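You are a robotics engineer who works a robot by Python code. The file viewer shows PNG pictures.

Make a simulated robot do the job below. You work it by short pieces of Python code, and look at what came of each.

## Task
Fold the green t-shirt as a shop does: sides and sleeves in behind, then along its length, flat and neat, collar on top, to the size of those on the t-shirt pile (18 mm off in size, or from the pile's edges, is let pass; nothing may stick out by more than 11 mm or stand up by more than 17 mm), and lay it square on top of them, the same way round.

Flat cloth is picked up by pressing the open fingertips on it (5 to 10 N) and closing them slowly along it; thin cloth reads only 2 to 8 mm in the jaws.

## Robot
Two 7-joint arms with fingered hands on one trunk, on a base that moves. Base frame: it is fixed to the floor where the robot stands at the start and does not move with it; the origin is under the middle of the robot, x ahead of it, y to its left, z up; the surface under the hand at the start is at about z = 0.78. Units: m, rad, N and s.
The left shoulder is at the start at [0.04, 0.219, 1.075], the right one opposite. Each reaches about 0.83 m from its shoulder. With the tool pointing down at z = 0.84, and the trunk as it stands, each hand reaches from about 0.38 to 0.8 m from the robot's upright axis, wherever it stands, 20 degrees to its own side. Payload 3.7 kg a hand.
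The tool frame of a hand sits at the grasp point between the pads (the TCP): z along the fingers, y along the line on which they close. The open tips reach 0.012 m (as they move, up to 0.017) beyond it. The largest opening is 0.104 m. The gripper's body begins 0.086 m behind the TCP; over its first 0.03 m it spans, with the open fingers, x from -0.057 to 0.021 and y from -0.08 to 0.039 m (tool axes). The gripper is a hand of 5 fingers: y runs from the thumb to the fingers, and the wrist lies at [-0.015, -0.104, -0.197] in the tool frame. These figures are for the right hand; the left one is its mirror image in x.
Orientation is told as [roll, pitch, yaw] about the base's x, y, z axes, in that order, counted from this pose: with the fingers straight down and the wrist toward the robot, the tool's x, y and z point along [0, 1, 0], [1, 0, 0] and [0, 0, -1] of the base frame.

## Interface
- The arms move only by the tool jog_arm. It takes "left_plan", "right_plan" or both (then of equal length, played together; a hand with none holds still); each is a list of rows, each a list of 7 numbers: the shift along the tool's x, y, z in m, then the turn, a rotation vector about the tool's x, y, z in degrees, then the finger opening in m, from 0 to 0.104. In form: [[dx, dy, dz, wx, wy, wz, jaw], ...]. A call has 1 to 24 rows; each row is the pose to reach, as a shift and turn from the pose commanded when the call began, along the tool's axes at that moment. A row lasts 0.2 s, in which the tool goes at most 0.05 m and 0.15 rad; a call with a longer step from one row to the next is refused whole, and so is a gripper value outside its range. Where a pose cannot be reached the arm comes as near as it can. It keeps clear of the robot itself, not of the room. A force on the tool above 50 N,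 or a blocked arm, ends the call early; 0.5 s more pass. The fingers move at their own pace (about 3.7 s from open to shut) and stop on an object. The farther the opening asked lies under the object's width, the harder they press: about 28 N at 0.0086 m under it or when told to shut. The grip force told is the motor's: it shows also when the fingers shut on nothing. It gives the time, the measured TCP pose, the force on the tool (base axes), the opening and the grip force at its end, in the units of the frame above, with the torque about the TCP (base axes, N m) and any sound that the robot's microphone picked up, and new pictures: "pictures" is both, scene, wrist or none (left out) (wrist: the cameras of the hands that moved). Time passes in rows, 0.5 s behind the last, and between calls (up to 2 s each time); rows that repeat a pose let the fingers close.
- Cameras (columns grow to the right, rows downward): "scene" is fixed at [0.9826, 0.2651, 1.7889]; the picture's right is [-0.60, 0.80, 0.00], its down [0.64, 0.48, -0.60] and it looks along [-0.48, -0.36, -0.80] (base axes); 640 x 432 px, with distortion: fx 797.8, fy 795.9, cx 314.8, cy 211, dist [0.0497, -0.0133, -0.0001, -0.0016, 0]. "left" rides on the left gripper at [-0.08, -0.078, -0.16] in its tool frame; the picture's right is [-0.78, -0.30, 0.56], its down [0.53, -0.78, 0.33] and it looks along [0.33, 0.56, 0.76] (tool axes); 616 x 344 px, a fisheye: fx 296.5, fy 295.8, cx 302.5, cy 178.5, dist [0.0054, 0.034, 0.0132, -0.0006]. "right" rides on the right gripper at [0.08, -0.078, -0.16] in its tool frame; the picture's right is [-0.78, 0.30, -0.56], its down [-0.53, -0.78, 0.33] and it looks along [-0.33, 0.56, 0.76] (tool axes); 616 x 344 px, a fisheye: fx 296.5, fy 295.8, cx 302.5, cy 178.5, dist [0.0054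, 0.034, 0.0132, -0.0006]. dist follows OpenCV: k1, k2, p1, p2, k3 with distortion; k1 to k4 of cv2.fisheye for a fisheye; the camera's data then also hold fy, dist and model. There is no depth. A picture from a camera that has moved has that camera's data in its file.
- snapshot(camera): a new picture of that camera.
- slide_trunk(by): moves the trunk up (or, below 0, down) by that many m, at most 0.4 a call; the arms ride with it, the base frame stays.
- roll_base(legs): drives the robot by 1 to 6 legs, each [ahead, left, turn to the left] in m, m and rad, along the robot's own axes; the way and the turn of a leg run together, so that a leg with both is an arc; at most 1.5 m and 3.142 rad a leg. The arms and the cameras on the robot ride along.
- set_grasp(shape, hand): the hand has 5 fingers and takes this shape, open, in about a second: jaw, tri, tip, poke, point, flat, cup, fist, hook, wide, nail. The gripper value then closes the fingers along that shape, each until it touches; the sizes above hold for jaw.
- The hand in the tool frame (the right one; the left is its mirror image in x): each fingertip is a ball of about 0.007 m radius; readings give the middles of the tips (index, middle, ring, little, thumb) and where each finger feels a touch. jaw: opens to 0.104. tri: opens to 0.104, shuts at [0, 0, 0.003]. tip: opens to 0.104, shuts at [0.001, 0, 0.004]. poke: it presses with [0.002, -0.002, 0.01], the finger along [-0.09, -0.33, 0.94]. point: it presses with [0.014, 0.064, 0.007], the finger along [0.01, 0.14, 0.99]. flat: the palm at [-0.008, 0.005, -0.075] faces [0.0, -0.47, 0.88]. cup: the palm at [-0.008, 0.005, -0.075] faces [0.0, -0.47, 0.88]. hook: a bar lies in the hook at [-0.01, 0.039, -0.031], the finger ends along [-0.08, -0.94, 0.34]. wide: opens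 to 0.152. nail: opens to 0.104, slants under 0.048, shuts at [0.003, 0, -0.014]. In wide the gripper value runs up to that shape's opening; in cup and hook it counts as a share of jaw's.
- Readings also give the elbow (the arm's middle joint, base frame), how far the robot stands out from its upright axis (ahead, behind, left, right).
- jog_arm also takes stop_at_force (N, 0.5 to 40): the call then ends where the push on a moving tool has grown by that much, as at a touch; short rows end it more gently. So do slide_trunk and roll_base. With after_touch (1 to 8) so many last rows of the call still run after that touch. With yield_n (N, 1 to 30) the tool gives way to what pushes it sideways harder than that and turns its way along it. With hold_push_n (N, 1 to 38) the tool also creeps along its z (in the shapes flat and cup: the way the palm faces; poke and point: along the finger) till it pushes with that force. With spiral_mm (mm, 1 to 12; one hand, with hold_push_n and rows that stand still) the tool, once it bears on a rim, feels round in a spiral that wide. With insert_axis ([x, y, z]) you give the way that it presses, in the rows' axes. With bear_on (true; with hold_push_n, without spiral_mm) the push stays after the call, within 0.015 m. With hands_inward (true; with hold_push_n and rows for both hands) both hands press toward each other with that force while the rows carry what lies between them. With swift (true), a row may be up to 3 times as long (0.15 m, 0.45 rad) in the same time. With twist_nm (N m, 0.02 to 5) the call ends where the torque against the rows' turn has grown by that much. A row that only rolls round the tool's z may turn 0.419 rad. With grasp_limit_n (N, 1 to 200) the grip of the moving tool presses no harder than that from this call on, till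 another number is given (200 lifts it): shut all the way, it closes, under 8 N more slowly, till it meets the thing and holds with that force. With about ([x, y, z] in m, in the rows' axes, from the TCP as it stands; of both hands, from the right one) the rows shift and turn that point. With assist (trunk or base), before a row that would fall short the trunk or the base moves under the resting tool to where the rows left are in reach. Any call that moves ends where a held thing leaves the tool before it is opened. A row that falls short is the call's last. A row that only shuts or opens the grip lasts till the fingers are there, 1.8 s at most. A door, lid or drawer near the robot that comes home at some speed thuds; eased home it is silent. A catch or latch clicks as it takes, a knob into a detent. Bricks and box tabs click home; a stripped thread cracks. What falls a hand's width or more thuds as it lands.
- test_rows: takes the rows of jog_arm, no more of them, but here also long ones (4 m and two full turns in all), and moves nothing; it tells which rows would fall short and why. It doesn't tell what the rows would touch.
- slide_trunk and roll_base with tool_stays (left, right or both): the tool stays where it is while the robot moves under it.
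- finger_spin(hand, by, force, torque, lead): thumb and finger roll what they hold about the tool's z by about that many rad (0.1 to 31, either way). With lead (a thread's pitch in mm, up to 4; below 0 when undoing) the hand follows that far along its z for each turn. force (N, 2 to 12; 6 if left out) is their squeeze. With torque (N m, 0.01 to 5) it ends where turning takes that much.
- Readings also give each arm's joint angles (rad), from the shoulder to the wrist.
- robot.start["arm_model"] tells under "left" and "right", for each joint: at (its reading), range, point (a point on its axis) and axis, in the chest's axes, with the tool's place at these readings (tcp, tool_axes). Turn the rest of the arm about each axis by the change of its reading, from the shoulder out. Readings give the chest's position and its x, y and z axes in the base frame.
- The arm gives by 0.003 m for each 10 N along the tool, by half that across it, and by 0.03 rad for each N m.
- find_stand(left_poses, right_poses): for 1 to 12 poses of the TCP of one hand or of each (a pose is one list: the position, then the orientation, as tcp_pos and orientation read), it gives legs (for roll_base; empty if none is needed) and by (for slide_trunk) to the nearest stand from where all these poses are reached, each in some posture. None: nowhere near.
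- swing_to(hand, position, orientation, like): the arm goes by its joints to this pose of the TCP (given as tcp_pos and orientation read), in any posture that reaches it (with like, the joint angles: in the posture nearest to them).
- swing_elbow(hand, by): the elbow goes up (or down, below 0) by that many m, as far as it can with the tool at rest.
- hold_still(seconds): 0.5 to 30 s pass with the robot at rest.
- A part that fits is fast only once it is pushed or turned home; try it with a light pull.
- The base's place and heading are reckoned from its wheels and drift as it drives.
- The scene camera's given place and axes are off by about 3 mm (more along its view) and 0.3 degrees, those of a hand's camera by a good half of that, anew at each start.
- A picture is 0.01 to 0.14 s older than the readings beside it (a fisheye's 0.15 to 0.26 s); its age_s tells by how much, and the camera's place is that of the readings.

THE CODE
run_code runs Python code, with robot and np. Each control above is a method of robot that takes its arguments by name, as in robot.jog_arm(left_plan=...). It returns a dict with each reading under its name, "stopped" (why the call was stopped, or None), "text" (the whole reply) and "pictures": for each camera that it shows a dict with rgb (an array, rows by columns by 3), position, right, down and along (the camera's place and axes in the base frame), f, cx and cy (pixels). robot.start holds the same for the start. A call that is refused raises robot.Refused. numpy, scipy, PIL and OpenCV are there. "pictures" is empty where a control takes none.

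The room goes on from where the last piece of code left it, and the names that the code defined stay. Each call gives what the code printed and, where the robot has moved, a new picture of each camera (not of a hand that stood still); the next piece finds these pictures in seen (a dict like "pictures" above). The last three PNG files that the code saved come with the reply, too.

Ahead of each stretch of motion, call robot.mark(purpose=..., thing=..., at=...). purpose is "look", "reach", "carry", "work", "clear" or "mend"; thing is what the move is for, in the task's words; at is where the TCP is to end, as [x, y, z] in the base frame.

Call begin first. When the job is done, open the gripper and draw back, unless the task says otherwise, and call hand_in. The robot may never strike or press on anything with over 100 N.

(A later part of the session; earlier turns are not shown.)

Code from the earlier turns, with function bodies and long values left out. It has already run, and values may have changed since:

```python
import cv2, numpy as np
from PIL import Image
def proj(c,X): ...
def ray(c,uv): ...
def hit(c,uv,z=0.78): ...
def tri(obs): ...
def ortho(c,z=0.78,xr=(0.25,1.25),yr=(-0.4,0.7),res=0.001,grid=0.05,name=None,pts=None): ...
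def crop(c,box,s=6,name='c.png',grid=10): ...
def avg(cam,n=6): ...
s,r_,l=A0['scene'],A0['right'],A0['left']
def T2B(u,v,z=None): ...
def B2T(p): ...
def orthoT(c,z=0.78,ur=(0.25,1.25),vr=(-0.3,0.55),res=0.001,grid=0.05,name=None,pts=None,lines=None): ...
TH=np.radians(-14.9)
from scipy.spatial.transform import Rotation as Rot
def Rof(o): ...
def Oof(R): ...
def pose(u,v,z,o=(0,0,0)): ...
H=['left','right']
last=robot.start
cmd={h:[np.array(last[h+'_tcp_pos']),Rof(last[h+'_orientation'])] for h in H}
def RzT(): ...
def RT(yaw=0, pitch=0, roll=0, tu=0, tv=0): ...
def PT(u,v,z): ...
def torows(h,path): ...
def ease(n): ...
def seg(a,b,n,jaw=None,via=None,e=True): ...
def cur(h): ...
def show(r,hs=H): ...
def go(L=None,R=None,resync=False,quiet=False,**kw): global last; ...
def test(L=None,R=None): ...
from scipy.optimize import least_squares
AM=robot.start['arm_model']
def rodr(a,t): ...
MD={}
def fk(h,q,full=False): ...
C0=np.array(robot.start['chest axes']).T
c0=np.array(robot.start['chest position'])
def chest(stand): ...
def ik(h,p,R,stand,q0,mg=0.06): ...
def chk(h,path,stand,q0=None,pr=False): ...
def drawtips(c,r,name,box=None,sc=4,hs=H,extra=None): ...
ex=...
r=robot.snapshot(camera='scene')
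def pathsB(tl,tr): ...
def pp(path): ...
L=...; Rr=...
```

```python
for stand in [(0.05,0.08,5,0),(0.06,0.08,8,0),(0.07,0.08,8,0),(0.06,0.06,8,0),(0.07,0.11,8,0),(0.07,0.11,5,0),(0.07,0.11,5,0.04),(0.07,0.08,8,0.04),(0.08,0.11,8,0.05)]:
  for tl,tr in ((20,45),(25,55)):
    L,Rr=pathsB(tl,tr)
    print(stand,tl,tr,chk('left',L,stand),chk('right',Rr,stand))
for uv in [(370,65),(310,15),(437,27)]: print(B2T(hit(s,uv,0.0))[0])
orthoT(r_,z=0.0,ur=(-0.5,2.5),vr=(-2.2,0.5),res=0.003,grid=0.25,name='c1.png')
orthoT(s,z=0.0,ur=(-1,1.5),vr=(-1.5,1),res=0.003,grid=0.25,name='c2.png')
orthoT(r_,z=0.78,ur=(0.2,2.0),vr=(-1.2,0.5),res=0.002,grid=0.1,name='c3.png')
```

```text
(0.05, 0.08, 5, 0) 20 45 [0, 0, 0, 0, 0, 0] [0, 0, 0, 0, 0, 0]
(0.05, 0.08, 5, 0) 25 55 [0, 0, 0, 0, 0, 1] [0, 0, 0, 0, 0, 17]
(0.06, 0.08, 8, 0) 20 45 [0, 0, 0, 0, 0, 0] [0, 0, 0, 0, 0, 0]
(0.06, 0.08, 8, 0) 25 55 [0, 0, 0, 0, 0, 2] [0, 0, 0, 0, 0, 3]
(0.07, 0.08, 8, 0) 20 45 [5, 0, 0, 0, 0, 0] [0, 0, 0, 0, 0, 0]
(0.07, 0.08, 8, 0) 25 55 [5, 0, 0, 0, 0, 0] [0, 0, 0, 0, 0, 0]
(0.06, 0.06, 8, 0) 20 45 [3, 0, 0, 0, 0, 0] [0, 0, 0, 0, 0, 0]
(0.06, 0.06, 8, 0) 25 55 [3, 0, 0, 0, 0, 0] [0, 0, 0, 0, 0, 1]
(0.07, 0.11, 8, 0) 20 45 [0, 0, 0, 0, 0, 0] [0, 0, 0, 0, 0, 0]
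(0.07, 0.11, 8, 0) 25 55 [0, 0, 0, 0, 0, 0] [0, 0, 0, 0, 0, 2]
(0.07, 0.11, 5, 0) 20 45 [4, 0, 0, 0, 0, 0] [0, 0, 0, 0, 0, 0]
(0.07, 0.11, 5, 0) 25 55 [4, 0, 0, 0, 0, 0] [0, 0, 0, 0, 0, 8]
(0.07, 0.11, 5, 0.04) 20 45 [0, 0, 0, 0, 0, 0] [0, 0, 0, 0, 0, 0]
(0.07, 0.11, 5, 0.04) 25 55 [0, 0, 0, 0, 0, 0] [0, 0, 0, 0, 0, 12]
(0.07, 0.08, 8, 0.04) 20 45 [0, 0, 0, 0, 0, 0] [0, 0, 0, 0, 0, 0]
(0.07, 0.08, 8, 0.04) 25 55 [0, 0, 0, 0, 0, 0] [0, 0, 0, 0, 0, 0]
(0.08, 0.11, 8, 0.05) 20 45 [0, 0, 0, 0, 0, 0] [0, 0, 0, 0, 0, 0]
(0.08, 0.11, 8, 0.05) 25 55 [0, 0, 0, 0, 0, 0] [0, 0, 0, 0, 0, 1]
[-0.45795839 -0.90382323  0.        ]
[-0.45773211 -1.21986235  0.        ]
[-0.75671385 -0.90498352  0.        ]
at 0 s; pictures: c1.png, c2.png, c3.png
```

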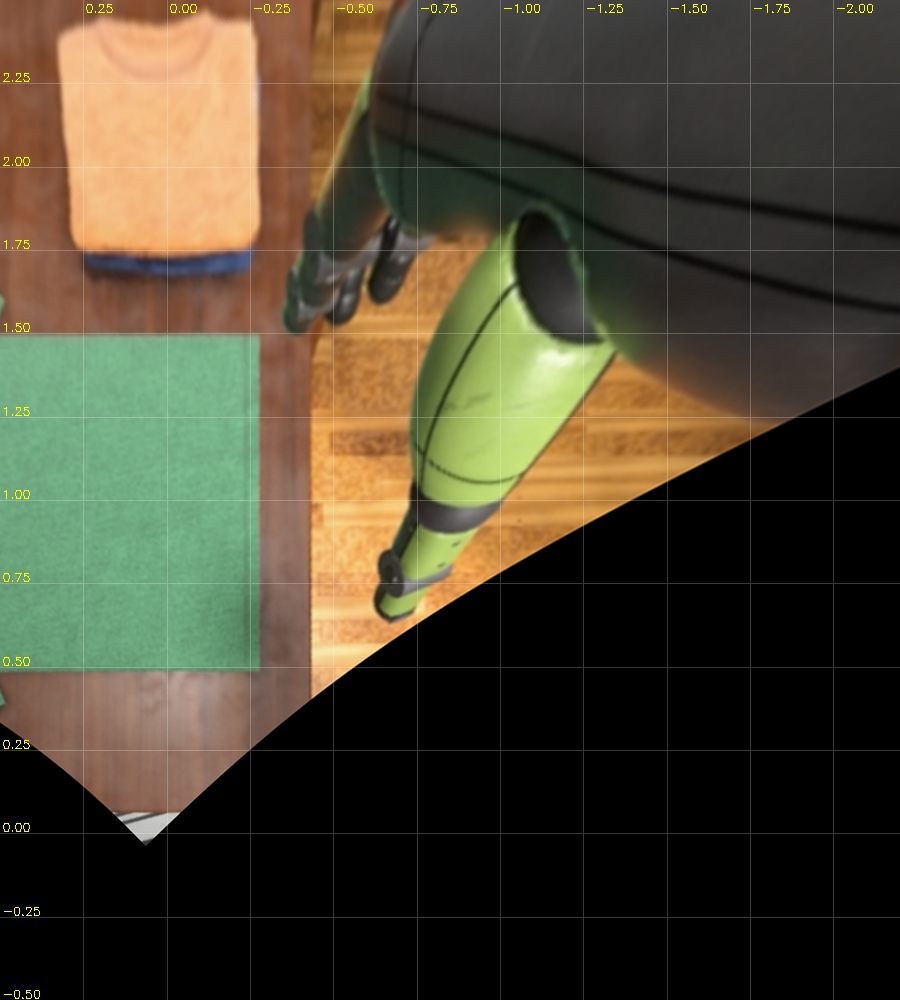

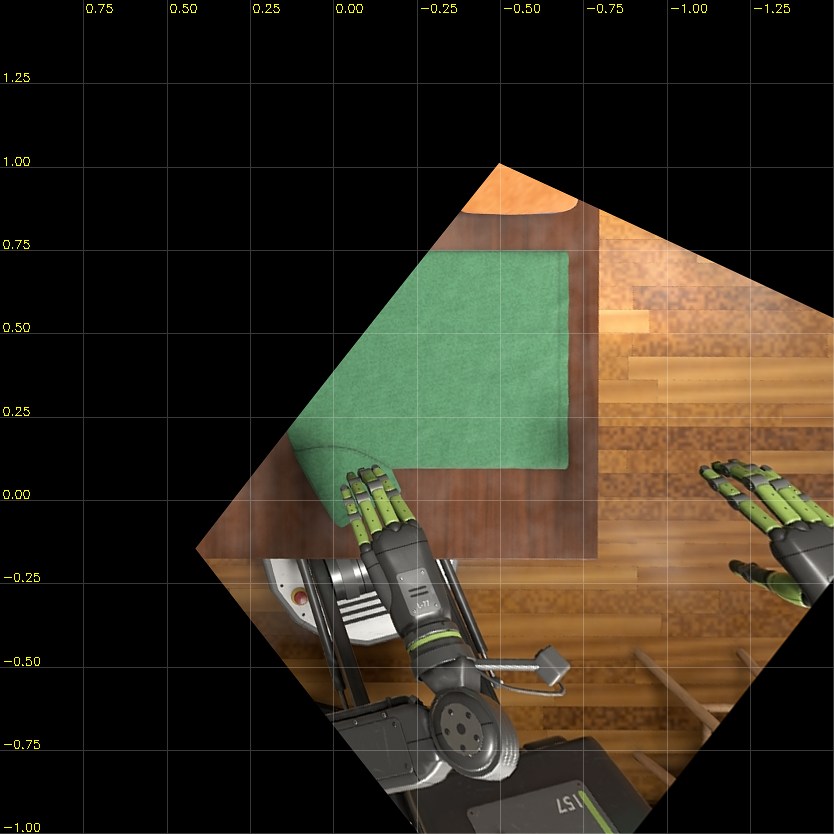

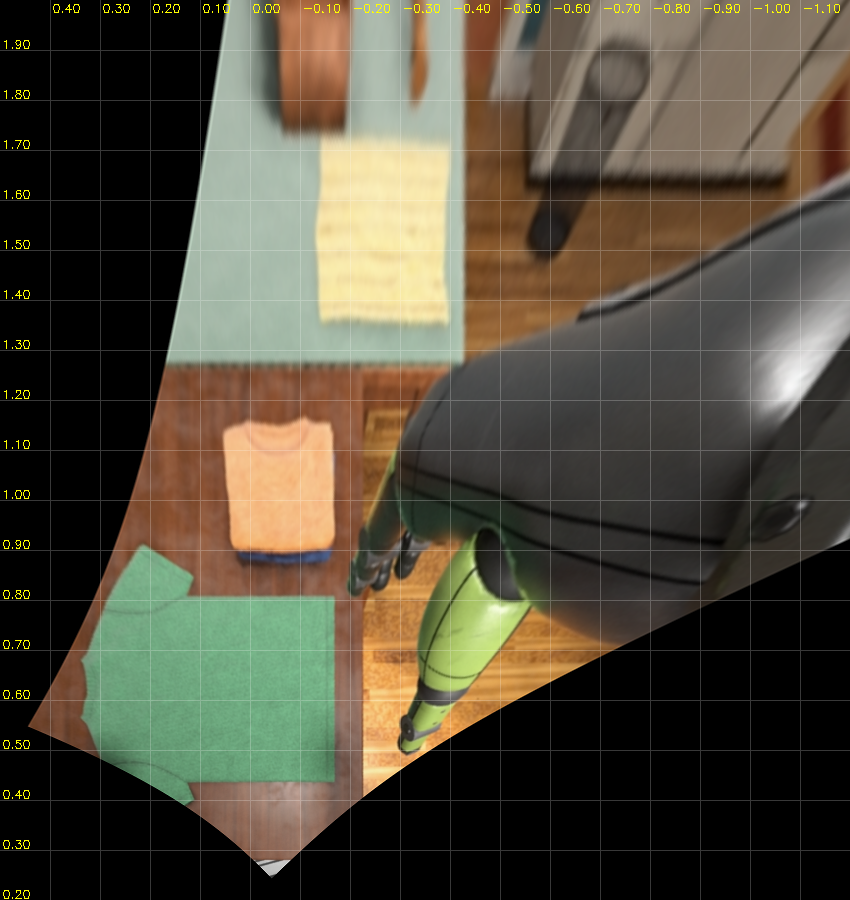

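```python
def sync(r,hs=H):
    global last
    last=r
    for h in hs: cmd[h]=[np.array(r[h+'_tcp_pos']),Rof(r[h+'_orientation'])]
def standT(r=None):
    x,y,hd=(r or last)['robot x, y, heading']; q=B2T(np.array([x,y,0.]))
    return q[0],q[1],np.degrees(hd-TH),(r or last)['chest position'][2]-c0[2]
def leg(a,b):
    # a,b: (u,v,heading deg) -> one arc leg
    d=np.array([b[0]-a[0],b[1]-a[1]]); t=np.radians(b[2]-a[2]); m=np.radians(a[2])+t/2
    k=1 if abs(t)<1e-6 else (t/2)/np.sin(t/2)
    return [float(k*(d[0]*np.cos(m)+d[1]*np.sin(m))),float(k*(-d[0]*np.sin(m)+d[1]*np.cos(m))),float(t)]
lg=leg(standT(),(0.068,0.11,8)); print(lg)
robot.mark(purpose='reach',thing='green t-shirt, near sleeve and hem corner',at=list(PT(0.378,0.20,0.795)))
r=robot.roll_base(legs=[lg]); sync(r); print(r['text']); print(standT()); show(r)
for h in H:
    p,R=fk(h,r[h+'_joint angles']); print(np.array(r['chest axes']).T@p+r['chest position'],r[h+'_tcp_pos'])
```

```text
[0.09092972540988872, 0.09366391569812597, -0.12142771838760877]
t: 1.9
left_tcp_pos: [0.62, 0.1194, 1.0126]
left_orientation: [0.005, -0.01, -0.115]
left_force: [-0.2, 0.0, 0.3]
left_wrist_torque: [0.0, 0.0, 0.0]
left_grip_width: 0.1036
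left_grasp_force: 0.1
left_shape: jaw
left_fingertips: [[-0.0069, 0.0574, 0.0023], [0.0103, 0.0584, 0.0037], [0.028, 0.0596, 0.0002], [0.0429, 0.057, -0.0194], [0.0, -0.0598, 0.0022]]
left_joint angles: [1.628, 0.518, -1.239, 1.731, -2.063, 1.667, -2.035]
left_elbow: [0.4598, 0.409, 1.0978]
right_tcp_pos: [0.5026, -0.2483, 1.074]
right_orientation: [-0.01, -0.009, -0.119]
right_force: [0.3, 0.0, -0.4]
right_wrist_torque: [0.01, 0.02, -0.01]
right_grip_width: 0.1036
right_grasp_force: 0.0
right_shape: jaw
right_fingertips: [[0.0065, 0.058, 0.0027], [-0.0106, 0.0587, 0.004], [-0.0275, 0.0591, -0.0003], [-0.043, 0.0568, -0.019], [0.0006, -0.0589, 0.0021]]
right_joint angles: [1.749, 1.091, -1.134, 1.932, -1.761, 1.672, -2.363]
right_elbow: [0.2331, -0.4221, 1.113]
trunk travel left (down, up): [-0.312, 0.159]
robot x, y, heading: [0.0938, 0.0892, -0.121]
stands out: [0.59, 0.4, 0.43, 0.57]
chest position: [0.0764, 0.0915, 1.077]
chest axes: [[0.9926, -0.1199, 0.0172], [0.1199, 0.9928, 0.0008], [-0.0172, 0.0013, 0.9999]]
(np.float64(0.06770983109094178), np.float64(0.11031980227337308), np.float64(7.967210678917041), np.float64(9.999999999998899e-05))
t 1.9 stopped None
left T [0.5685 0.2748 1.0126] cmdT [0.5685 0.2748 1.0126] rpyT [ 0.3 -0.6  8.3] F [-0.2, 0.0, 0.3] w 0.1036 gf 0.1
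   tipsT [[0.6263, 0.2763, 1.0108], [0.6248, 0.2935, 1.0095], [0.6234, 0.3111, 1.0131], [0.5093, 0.2662, 1.0098]] q [1.628, 0.518, -1.239, 1.731, -2.063, 1.667, -2.035]
right T [ 0.5495 -0.1107  1.074 ] cmdT [ 0.5495 -0.1107  1.074 ] rpyT [-0.6 -0.5  8.1] F [0.3, 0.0, -0.4] w 0.1036 gf 0.0
   tipsT [[0.6061, -0.0962, 1.0718], [0.6092, -0.113, 1.0706], [0.6119, -0.1296, 1.0751], [0.4912, -0.1184, 1.0714]] q [1.749, 1.091, -1.134, 1.932, -1.761, 1.672, -2.363]
[0.61951278 0.11907274 1.01261271] [0.62, 0.1194, 1.0126]
[ 0.50248641 -0.24884281  1.07369408] [0.5026, -0.2483, 1.074]
at 2 s; pictures: scene, right, left
```

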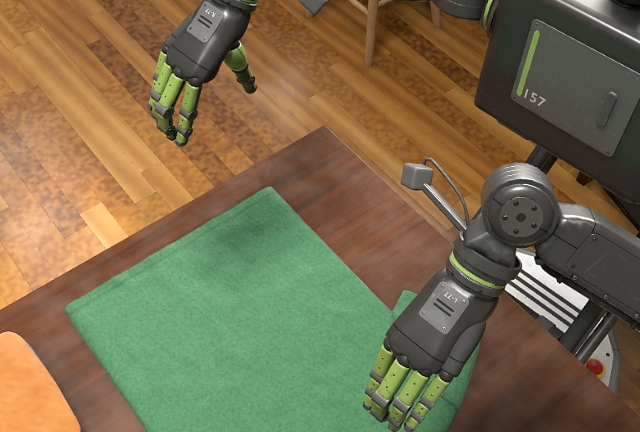

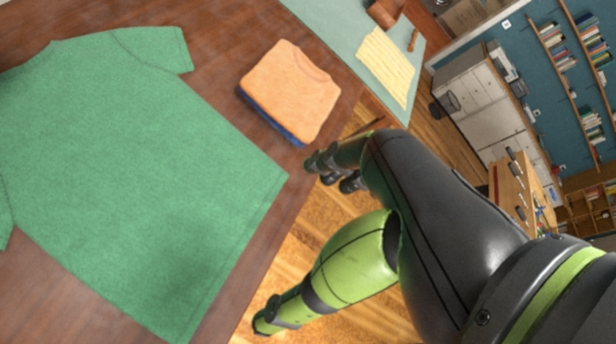

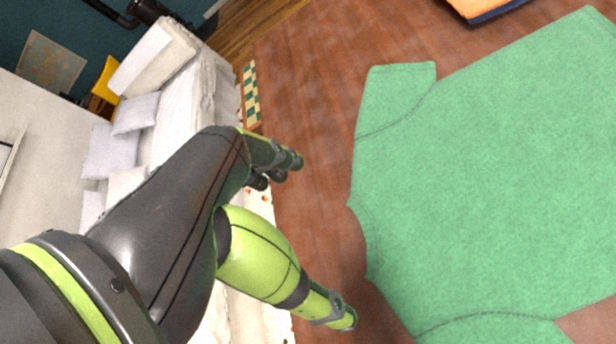

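```python
A1={k:avg(k) for k in ['scene','right','left']}
a=orthoT(A1['right'],z=0.783,ur=(0.3,1.2),vr=(-0.25,0.4))
b=orthoT(A1['left'],z=0.783,ur=(0.3,1.2),vr=(-0.25,0.4))
Image.fromarray(np.hstack([a,b])).save('c1.png')
crop(A1['right'],(225,25,360,155),7,'c2.png')
orthoT(A1['scene'],z=0.783,ur=(0.25,0.6),vr=(-0.25,0.4),res=0.0005,grid=0.02,name='c3.png')
```

```text
at 2 s; pictures: c1.png, c2.png, c3.png
```

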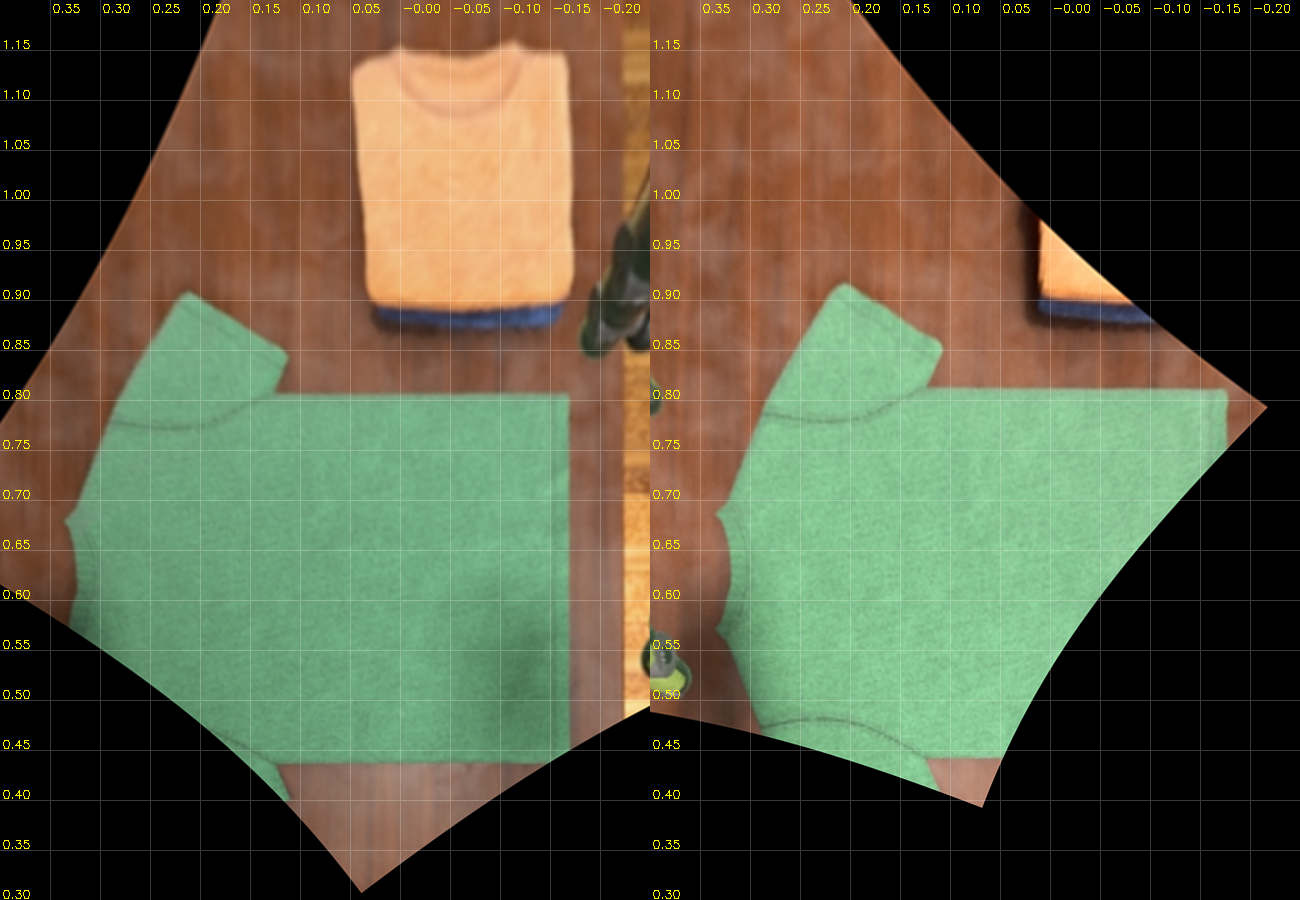

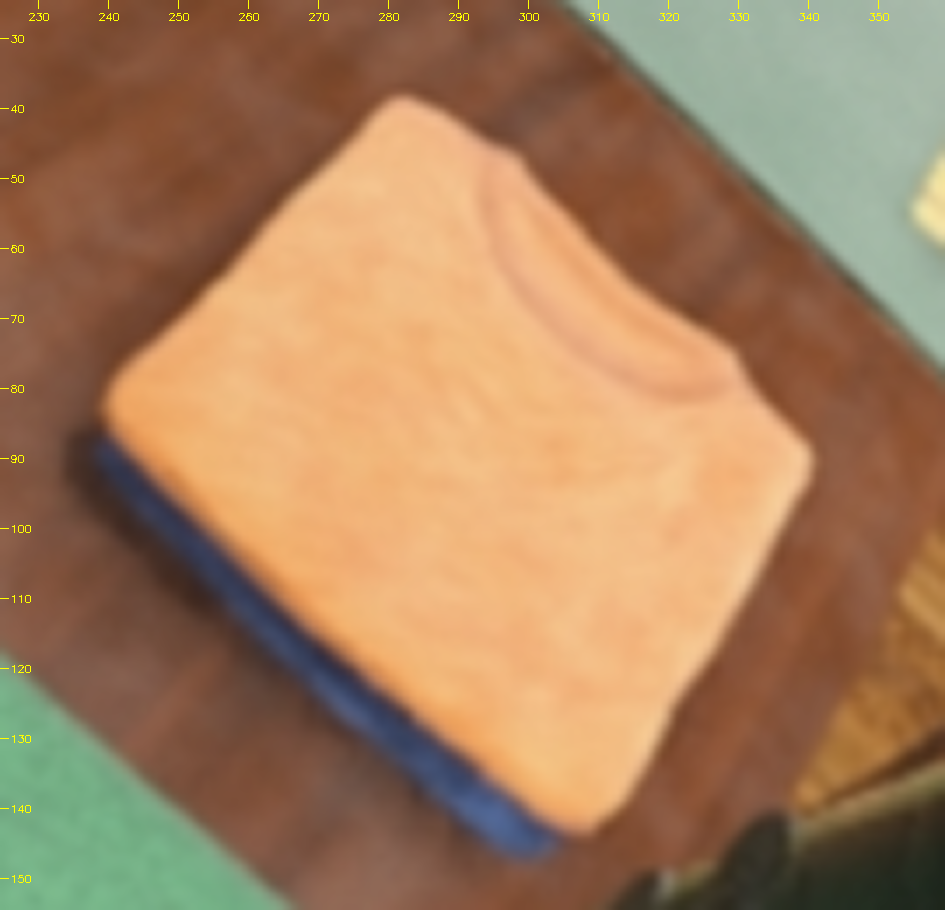

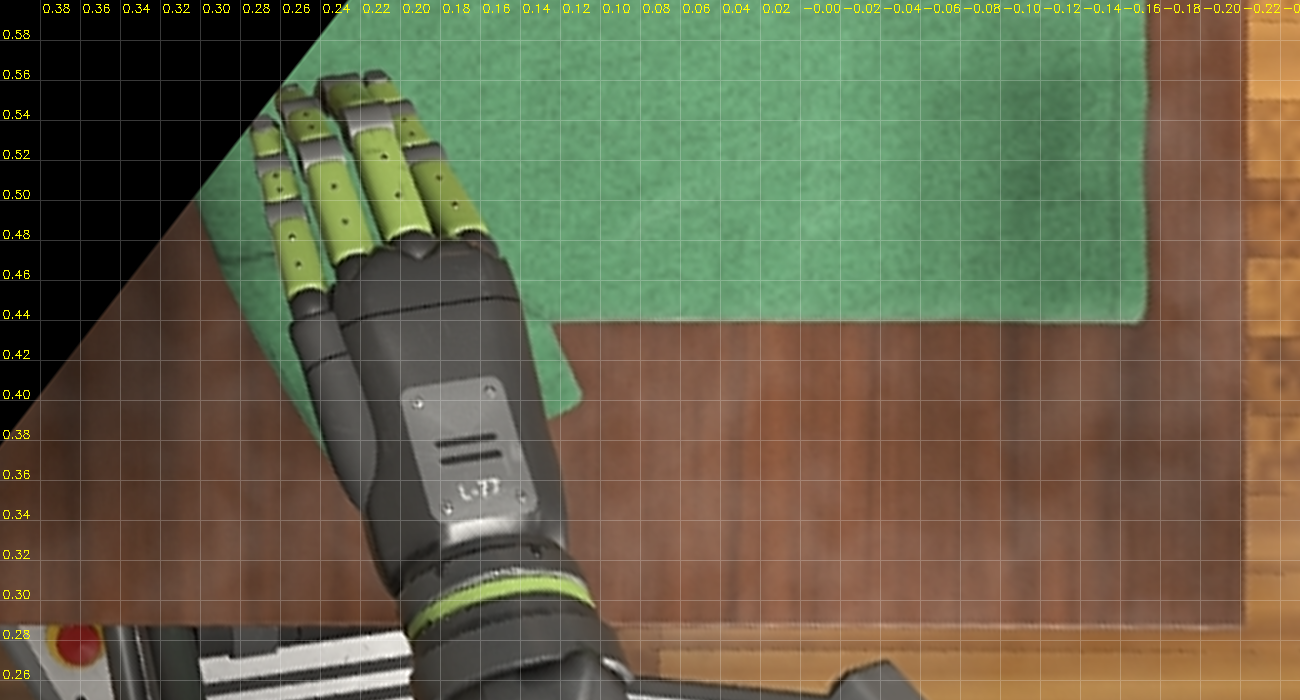

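```python
W0=0.034
gL=(PT(0.378,0.203,0.82),RT(),W0); gR=(PT(0.468,-0.148,0.82),RT(),W0)
L=seg(cur('left'),gL,14,via=PT(0.44,0.22,0.87)); Rr=seg(cur('right'),gR,14)
test(L,Rr)
robot.mark(purpose='reach',thing='green t-shirt, near sleeve and hem corner',at=list(gL[0]))
r=go(L,Rr)
for h in H:
    p,R=fk(h,r[h+'_joint angles']); print(np.array(r['chest axes']).T@p+r['chest position'],r[h+'_tcp_pos'],r[h+'_fingertips'])
print(r['chest position'],r['chest axes'])
```

```text
every row is in reach
left fingertips at the last pose, as now bent (base frame): [[0.474, 0.079, 0.815], [0.48, 0.095, 0.814], [0.485, 0.112, 0.818], [0.486, 0.127, 0.837], [0.363, 0.115, 0.816]]
right fingertips at the last pose, as now bent (base frame): [[0.473, -0.273, 0.815], [0.47, -0.29, 0.814], [0.465, -0.306, 0.818], [0.46, -0.32, 0.837], [0.359, -0.249, 0.816]]
t 5.8 stopped None
left T [0.3803 0.2044 0.8177] cmdT [0.378 0.203 0.82 ] rpyT [-0.1  0.   0.2] F [-0.1, -0.1, 0.2] w 0.0343 gf 0.1
   tipsT [[0.4039, 0.1984, 0.8134], [0.4041, 0.2155, 0.8143], [0.4051, 0.2314, 0.8178], [0.3557, 0.2043, 0.8154]] q [1.374, 0.527, -1.686, 2.426, -2.463, 1.677, -1.396]
right T [ 0.4701 -0.1481  0.818 ] cmdT [ 0.468 -0.148  0.82 ] rpyT [0.1 0.  0.1] F [0.0, -0.1, 0.0] w 0.0336 gf 0.2
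   tipsT [[0.4945, -0.1427, 0.8134], [0.4944, -0.1587, 0.8132], [0.4945, -0.1747, 0.8183], [0.4459, -0.1485, 0.8156]] q [1.168, 1.477, -1.438, 2.393, -2.393, 1.159, -1.899]
[0.41738517 0.10216554 0.82177295] [0.4201, 0.0997, 0.8177] [[-0.006, 0.0235, 0.0043], [0.0111, 0.0238, 0.0034], [0.027, 0.0248, -0.0002], [0.0422, 0.0275, -0.0121], [0.0, -0.0246, 0.0023]]
[ 0.41227357 -0.26248355  0.81990671] [0.4162, -0.264, 0.818] [[0.0053, 0.0244, 0.0046], [-0.0107, 0.0243, 0.0048], [-0.0266, 0.0244, -0.0004], [-0.042, 0.0271, -0.0122], [-0.0004, -0.0242, 0.0024]]
[0.0753, 0.0911, 1.077] [[0.9926, -0.12, 0.0183], [0.12, 0.9928, 0.0012], [-0.0183, 0.001, 0.9998]]
at 6 s; pictures: scene, right, left
```

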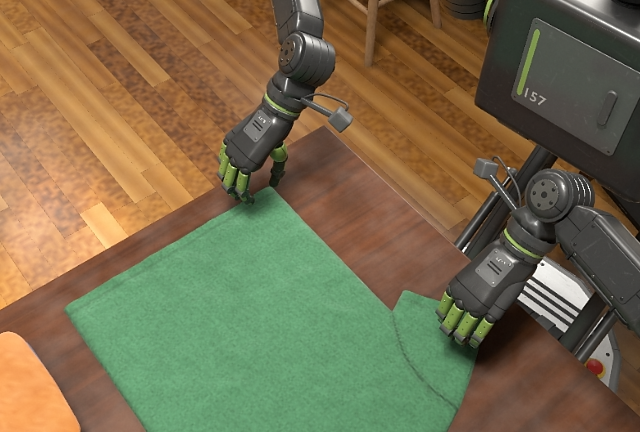

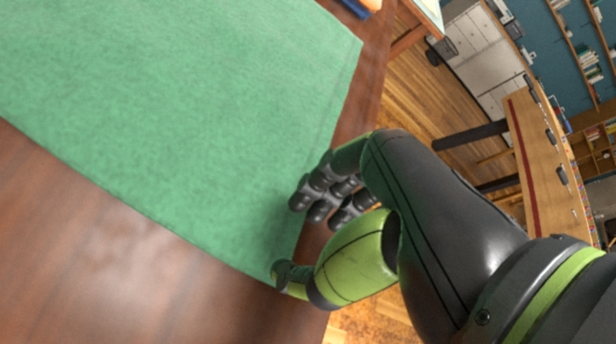

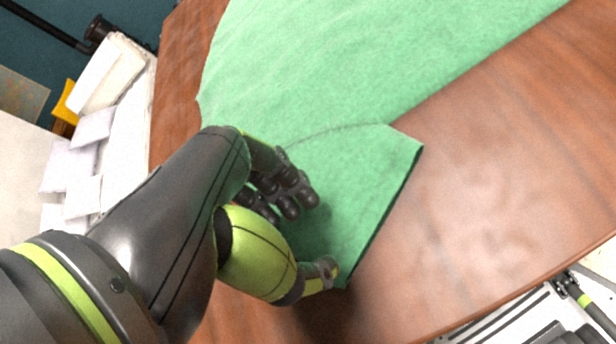

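```python
def tipsT(h,r=None):
    r=r or last; R=Rof(r[h+'_orientation']); p=np.array(r[h+'_tcp_pos']); return B2T(p+np.array(r[h+'_fingertips'])@R.T)
A2={k:avg(k,4) for k in ['scene','right','left']}
a=orthoT(A2['left'],z=0.784,ur=(0.28,0.58),vr=(0.05,0.35),res=0.0005,grid=0.02,pts=list(tipsT('left')[[0,1,2,4]]))
b=orthoT(A2['right'],z=0.784,ur=(0.35,0.65),vr=(-0.25,0.05),res=0.0005,grid=0.02,pts=list(tipsT('right')[[0,1,2,4]]))
Image.fromarray(np.hstack([a,b])).save('c1.png')
crop(A2['left'],(230,100,450,310),5,'c2.png',grid=20)
drawtips(A2['scene'],last,'c3.png',(190,130,520,370),4)
```

```text
Traceback (most recent call last):
  File "code15", line 7, in <module>
    Image.fromarray(np.hstack([a,b])).save('c1.png')
                    ~~~~~~~~~^^^^^^^
ValueError: all the input array dimensions except for the concatenation axis must match exactly, but along dimension 0, the array at index 0 has size 600 and the array at index 1 has size 601
at 6 s; pictures: none, as the robot has not moved
```

```python
def hcat(ims,name):
    hh=max(i.shape[0] for i in ims)
    Image.fromarray(np.hstack([np.pad(i,((0,hh-i.shape[0]),(0,4),(0,0))) for i in ims])).save(name)
hcat([a,b],'c1.png')
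crop(A2['left'],(230,100,450,310),5,'c2.png',grid=20)
drawtips(A2['scene'],last,'c3.png',(190,130,520,370),4)
```

```text
at 6 s; pictures: c1.png, c2.png, c3.png
```

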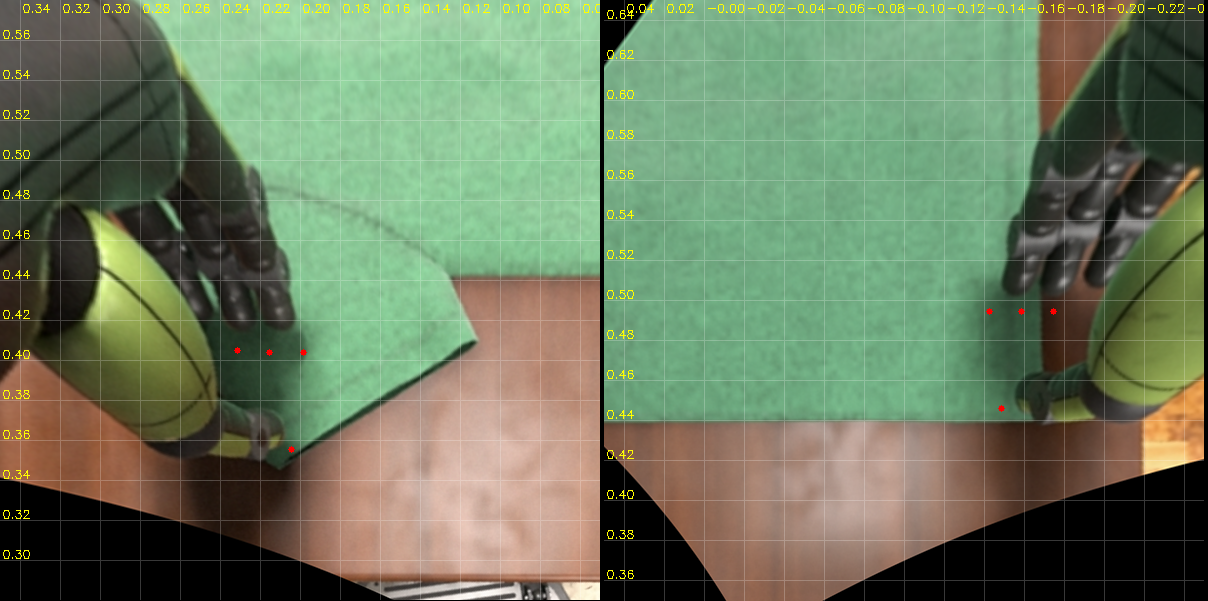

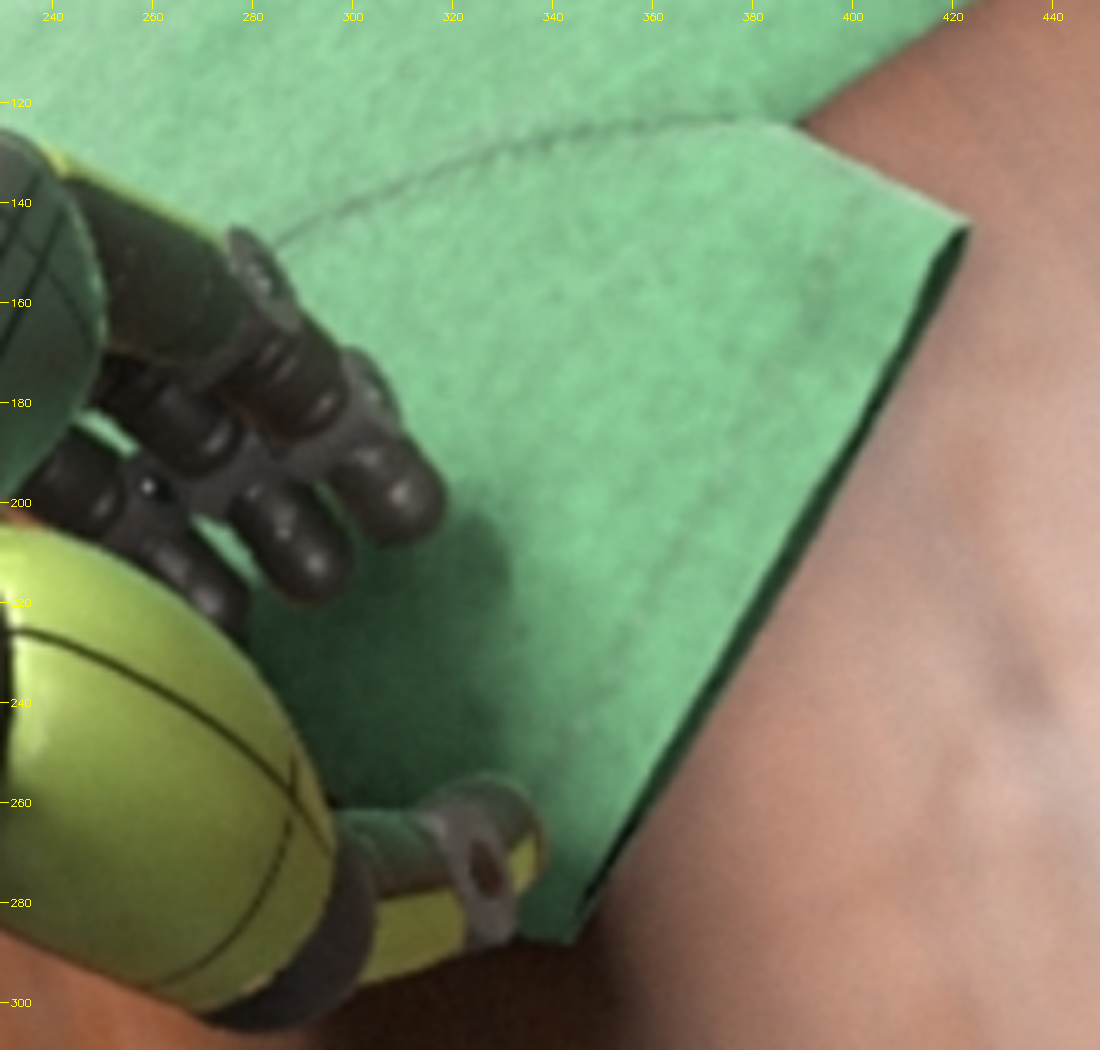

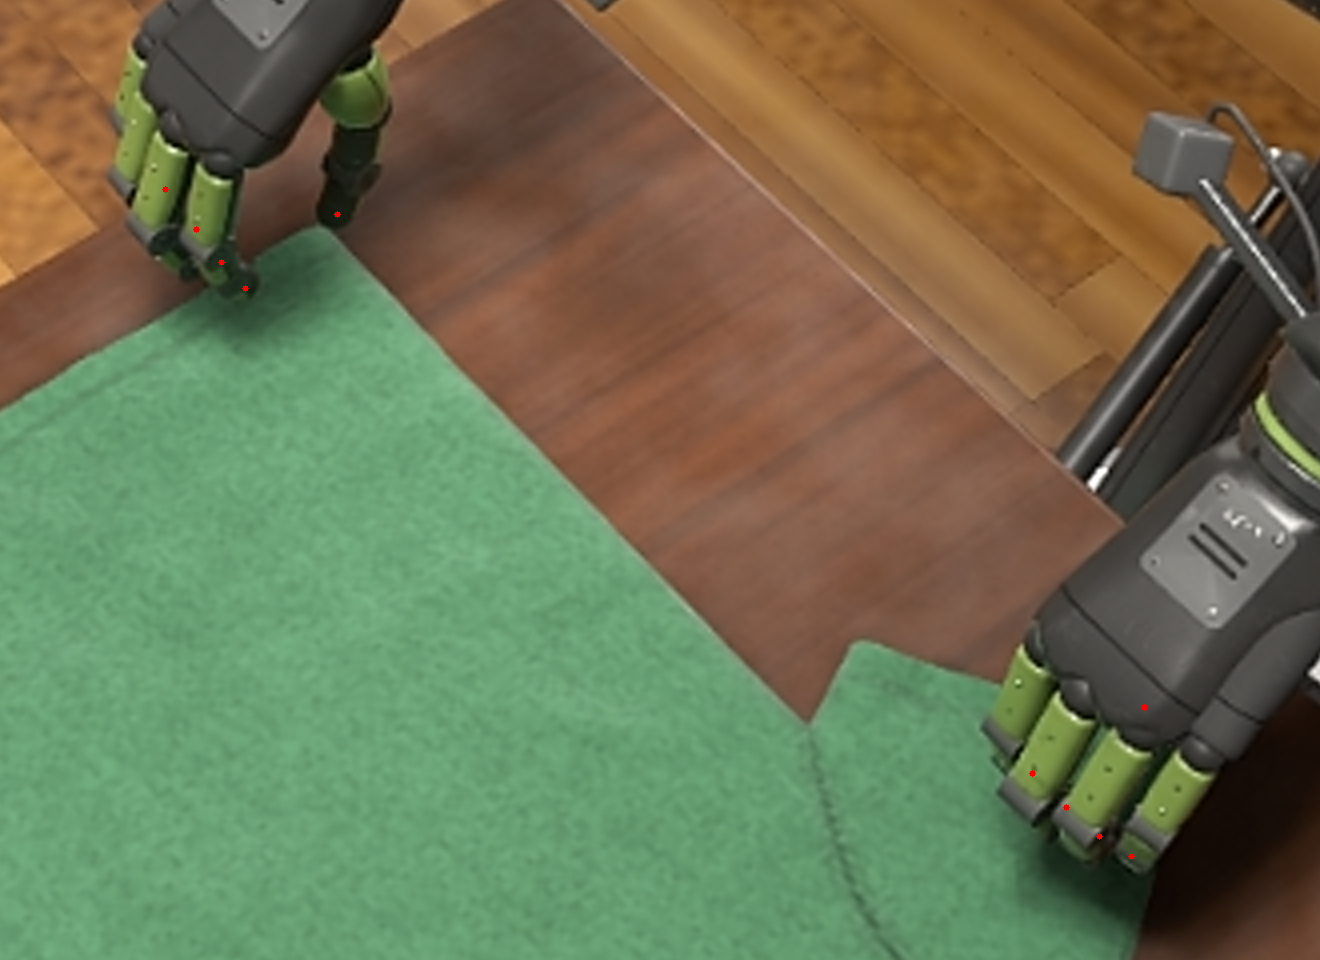

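```python
sync(last)
gL=(PT(0.384,0.209,0.809),RT(pitch=-2.5),W0); gR=(PT(0.470,-0.148,0.809),RT(pitch=-2.5),W0)
L=seg(cur('left'),gL,3)+[gL]*5; Rr=seg(cur('right'),gR,3)+[gR]*5
r=go(L,Rr,hold_push_n=6,pictures='wrist'); print(r['text'])
```

```text
t 7.9 stopped None
left T [0.384  0.2085 0.795 ] cmdT [0.384  0.2085 0.795 ] rpyT [-0.2 -2.5 -0.1] F [0.1, 0.6, 6.8] w 0.035 gf 0.1
   tipsT [[0.4076, 0.2025, 0.7917], [0.4079, 0.2196, 0.7926], [0.4088, 0.2355, 0.7962], [0.3595, 0.2086, 0.7916]] q [1.333, 0.545, -1.77, 2.414, -2.606, 1.637, -1.382]
right T [ 0.4706 -0.1482  0.7953] cmdT [ 0.4706 -0.1482  0.7953] rpyT [-0.2 -2.2  0.1] F [-0.1, -0.3, 6.9] w 0.0333 gf 0.1
   tipsT [[0.4952, -0.1428, 0.7916], [0.4951, -0.1588, 0.7915], [0.495, -0.1747, 0.7967], [0.4465, -0.1486, 0.792]] q [1.1, 1.463, -1.485, 2.386, -2.552, 1.11, -1.819]
t: 7.9
left_tcp_pos: [0.4247, 0.1028, 0.795]
left_orientation: [-0.003, -0.043, -0.262]
left_force: [0.1, 0.6, 6.8]
left_mean force: [-0.08, 0.11, 2.56]
left_wrist_torque: [0.07, 0.2, -0.01]
left_grip_width: 0.035
left_grasp_force: 0.1
left_shape: jaw
left_fingertips: [[-0.006, 0.0235, 0.0043], [0.0111, 0.0238, 0.0034], [0.027, 0.0248, -0.0002], [0.0422, 0.0275, -0.0121], [0.0, -0.0246, 0.0023]]
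left_joint angles: [1.333, 0.545, -1.77, 2.414, -2.606, 1.637, -1.382]
left_elbow: [0.4489, 0.4169, 1.0051]
right_tcp_pos: [0.4167, -0.2642, 0.7953]
right_orientation: [-0.004, -0.038, -0.258]
right_force: [-0.1, -0.3, 6.9]
right_mean force: [0.01, -0.21, 2.84]
right_wrist_torque: [0.04, 0.12, 0.0]
right_grip_width: 0.0333
right_grasp_force: 0.1
right_shape: jaw
right_fingertips: [[0.0053, 0.0244, 0.0046], [-0.0107, 0.0243, 0.0048], [-0.0266, 0.0244, -0.0004], [-0.042, 0.0271, -0.0122], [-0.0004, -0.0242, 0.0024]]
right_joint angles: [1.1, 1.463, -1.485, 2.386, -2.552, 1.11, -1.819]
right_elbow: [0.1191, -0.4488, 1.0521]
left joints allow a turn about the tool's z of: [1.222, -4.887]
right joints allow a turn about the tool's z of: [5.411, -0.698]
trunk travel left (down, up): [-0.312, 0.159]
robot x, y, heading: [0.0938, 0.0891, -0.121]
stands out: [0.42, 0.4, 0.43, 0.6]
chest position: [0.0742, 0.0916, 1.077]
chest axes: [[0.9926, -0.12, 0.0194], [0.12, 0.9928, 0.0007], [-0.0193, 0.0016, 0.9998]]
at 8 s; pictures: scene, right, left
```

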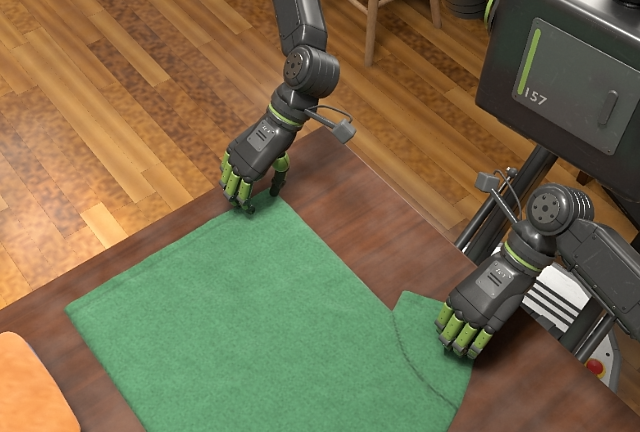

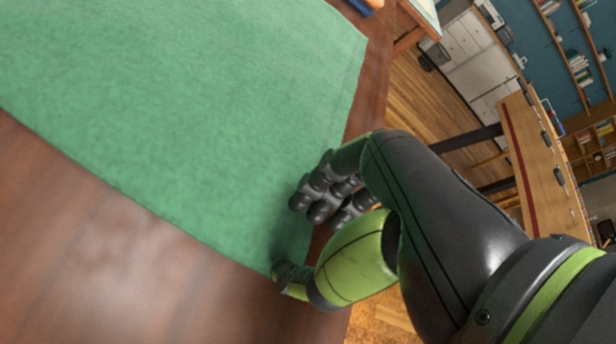

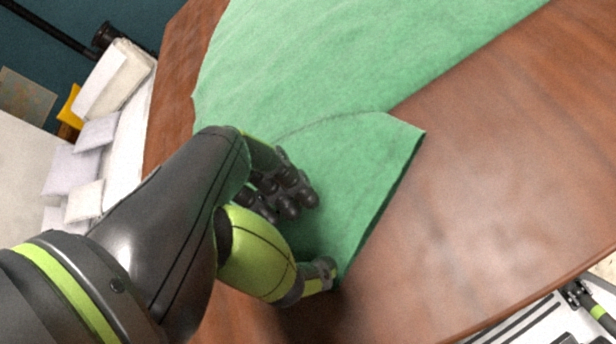

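```python
def closepath(h,dirT,n=8,hold=3,share=1.0,dz=0.0):
    p,R,w=cur(h); d=PT(dirT[0],dirT[1],0); out=[]
    for i in range(1,n+1):
        j=w*(1-i/n); out.append((p+d*share*min(w-j,w-0.004)/2+np.array([0,0,dz*i/n]),R,j))
    return out+[out[-1]]*hold
robot.mark(purpose='work',thing='green t-shirt, fold near side and sleeve in',at=list(PT(0.65,0.209,0.805)))
r=go(closepath('left',(1,0)),closepath('right',(1,0)),hold_push_n=6,pictures='wrist'); print(r['text'])
def two(name='c1.png',sc=3):
    global S
    S={k:avg(k,3) for k in ['left','right','scene']}
    hcat([cv2.resize(S['left']['rgb'][110:330,200:440],None,fx=sc,fy=sc,interpolation=cv2.INTER_CUBIC),cv2.resize(S['right']['rgb'][110:330,170:410],None,fx=sc,fy=sc,interpolation=cv2.INTER_CUBIC)],name)
two()
```

```text
t 10.6 stopped None
left T [0.4003 0.2073 0.7952] cmdT [0.4003 0.2073 0.7952] rpyT [-0.4 -2.9 -0.1] F [-0.8, -1.9, 7.0] w 0.0021 gf 27.9
   tipsT [[0.4143, 0.2027, 0.7911], [0.4019, 0.2183, 0.7944], [0.4025, 0.2341, 0.7947], [0.4028, 0.2045, 0.7981]] q [1.344, 0.548, -1.763, 2.368, -2.601, 1.592, -1.41]
right T [ 0.4862 -0.1493  0.7943] cmdT [ 0.4862 -0.1493  0.7943] rpyT [-0.1 -2.8 -0.4] F [0.2, -0.6, 5.9] w 0.0059 gf 27.5
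   tipsT [[0.4967, -0.1391, 0.791], [0.494, -0.1601, 0.7927], [0.4904, -0.1766, 0.7951], [0.4875, -0.1477, 0.7968]] q [1.103, 1.433, -1.475, 2.339, -2.546, 1.103, -1.826]
t: 10.6
left_tcp_pos: [0.4401, 0.0974, 0.7952]
left_orientation: [-0.007, -0.05, -0.262]
left_force: [-0.8, -1.9, 7.0]
left_mean force: [-0.31, 0.24, 6.72]
left_wrist_torque: [-0.02, -0.07, -0.01]
left_grip_width: 0.0021
left_grasp_force: 27.9
left_shape: jaw
left_fingertips: [[-0.0045, 0.0138, 0.0048], [0.011, 0.0016, 0.0008], [0.0268, 0.0022, 0.0004], [0.0426, 0.0051, -0.0121], [-0.0028, 0.0027, -0.0027]]
left_joint angles: [1.344, 0.548, -1.763, 2.368, -2.601, 1.592, -1.41]
left_elbow: [0.4499, 0.4181, 1.0081]
right_tcp_pos: [0.4315, -0.2693, 0.7943]
right_orientation: [-0.002, -0.049, -0.267]
right_force: [0.2, -0.6, 5.9]
right_mean force: [-0.18, -0.62, 6.49]
right_wrist_torque: [0.02, -0.17, 0.0]
right_grip_width: 0.0059
right_grasp_force: 27.5
right_shape: jaw
right_fingertips: [[0.0103, 0.0102, 0.0038], [-0.0107, 0.0077, 0.002], [-0.0273, 0.0044, -0.0005], [-0.043, 0.0065, -0.0119], [0.0016, 0.0014, -0.0024]]
right_joint angles: [1.103, 1.433, -1.475, 2.339, -2.546, 1.103, -1.826]
right_elbow: [0.1281, -0.4479, 1.048]
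left joints allow a turn about the tool's z of: [1.222, -4.887]
right joints allow a turn about the tool's z of: [5.411, -0.698]
trunk travel left (down, up): [-0.312, 0.159]
robot x, y, heading: [0.0938, 0.0891, -0.121]
stands out: [0.42, 0.4, 0.43, 0.6]
chest position: [0.0741, 0.0911, 1.0769]
chest axes: [[0.9926, -0.1201, 0.0195], [0.1201, 0.9928, 0.0013], [-0.0195, 0.001, 0.9998]]
at 12 s; pictures: scene, right, left, c1.png
```

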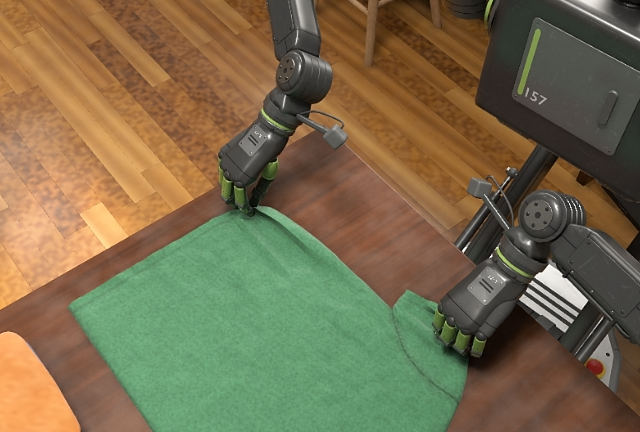

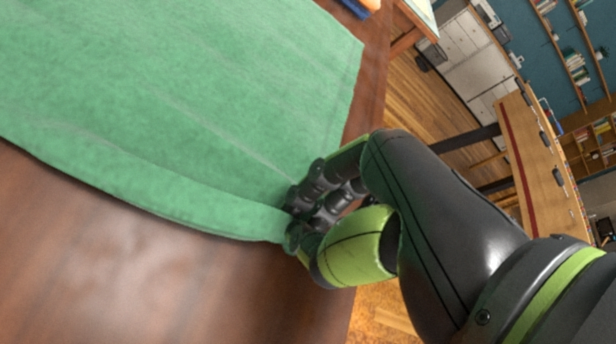

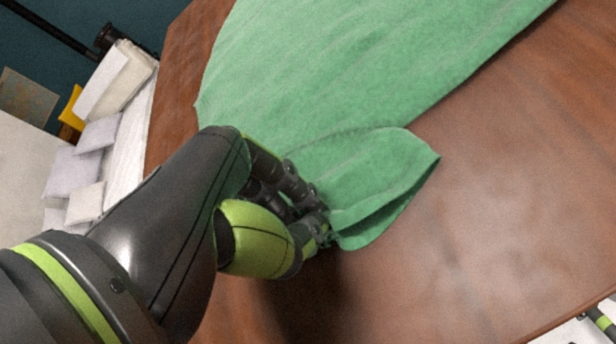

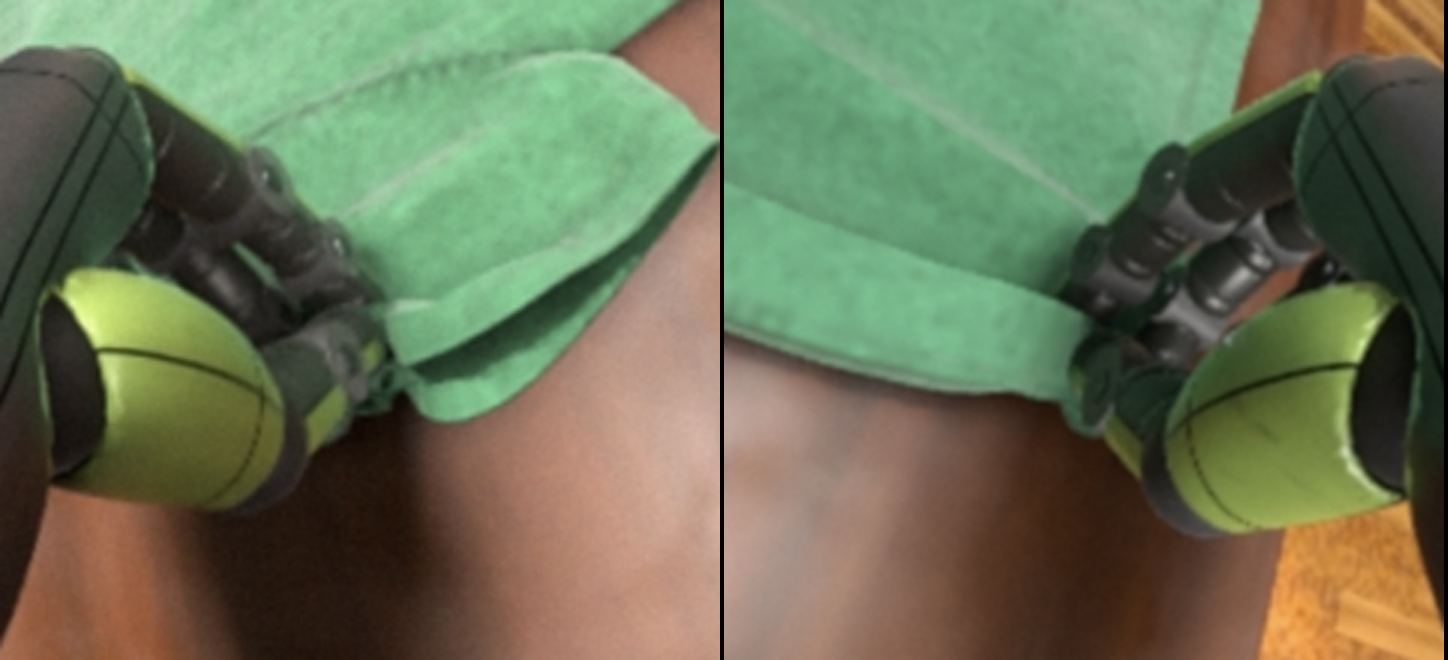

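```python
orthoT(S['scene'],z=0.784,ur=(0.3,0.9),vr=(-0.25,0.4),res=0.0006,grid=0.02,name='c1.png')
a=orthoT(S['left'],z=0.784,ur=(0.3,0.95),vr=(-0.1,0.4),res=0.0008,grid=0.05)
b=orthoT(S['right'],z=0.784,ur=(0.3,0.95),vr=(-0.25,0.25),res=0.0008,grid=0.05)
hcat([a,b],'c2.png')
crop(S['scene'],(200,150,500,380),4,'c3.png',grid=0)
```

```text
at 12 s; pictures: c1.png, c2.png, c3.png
```

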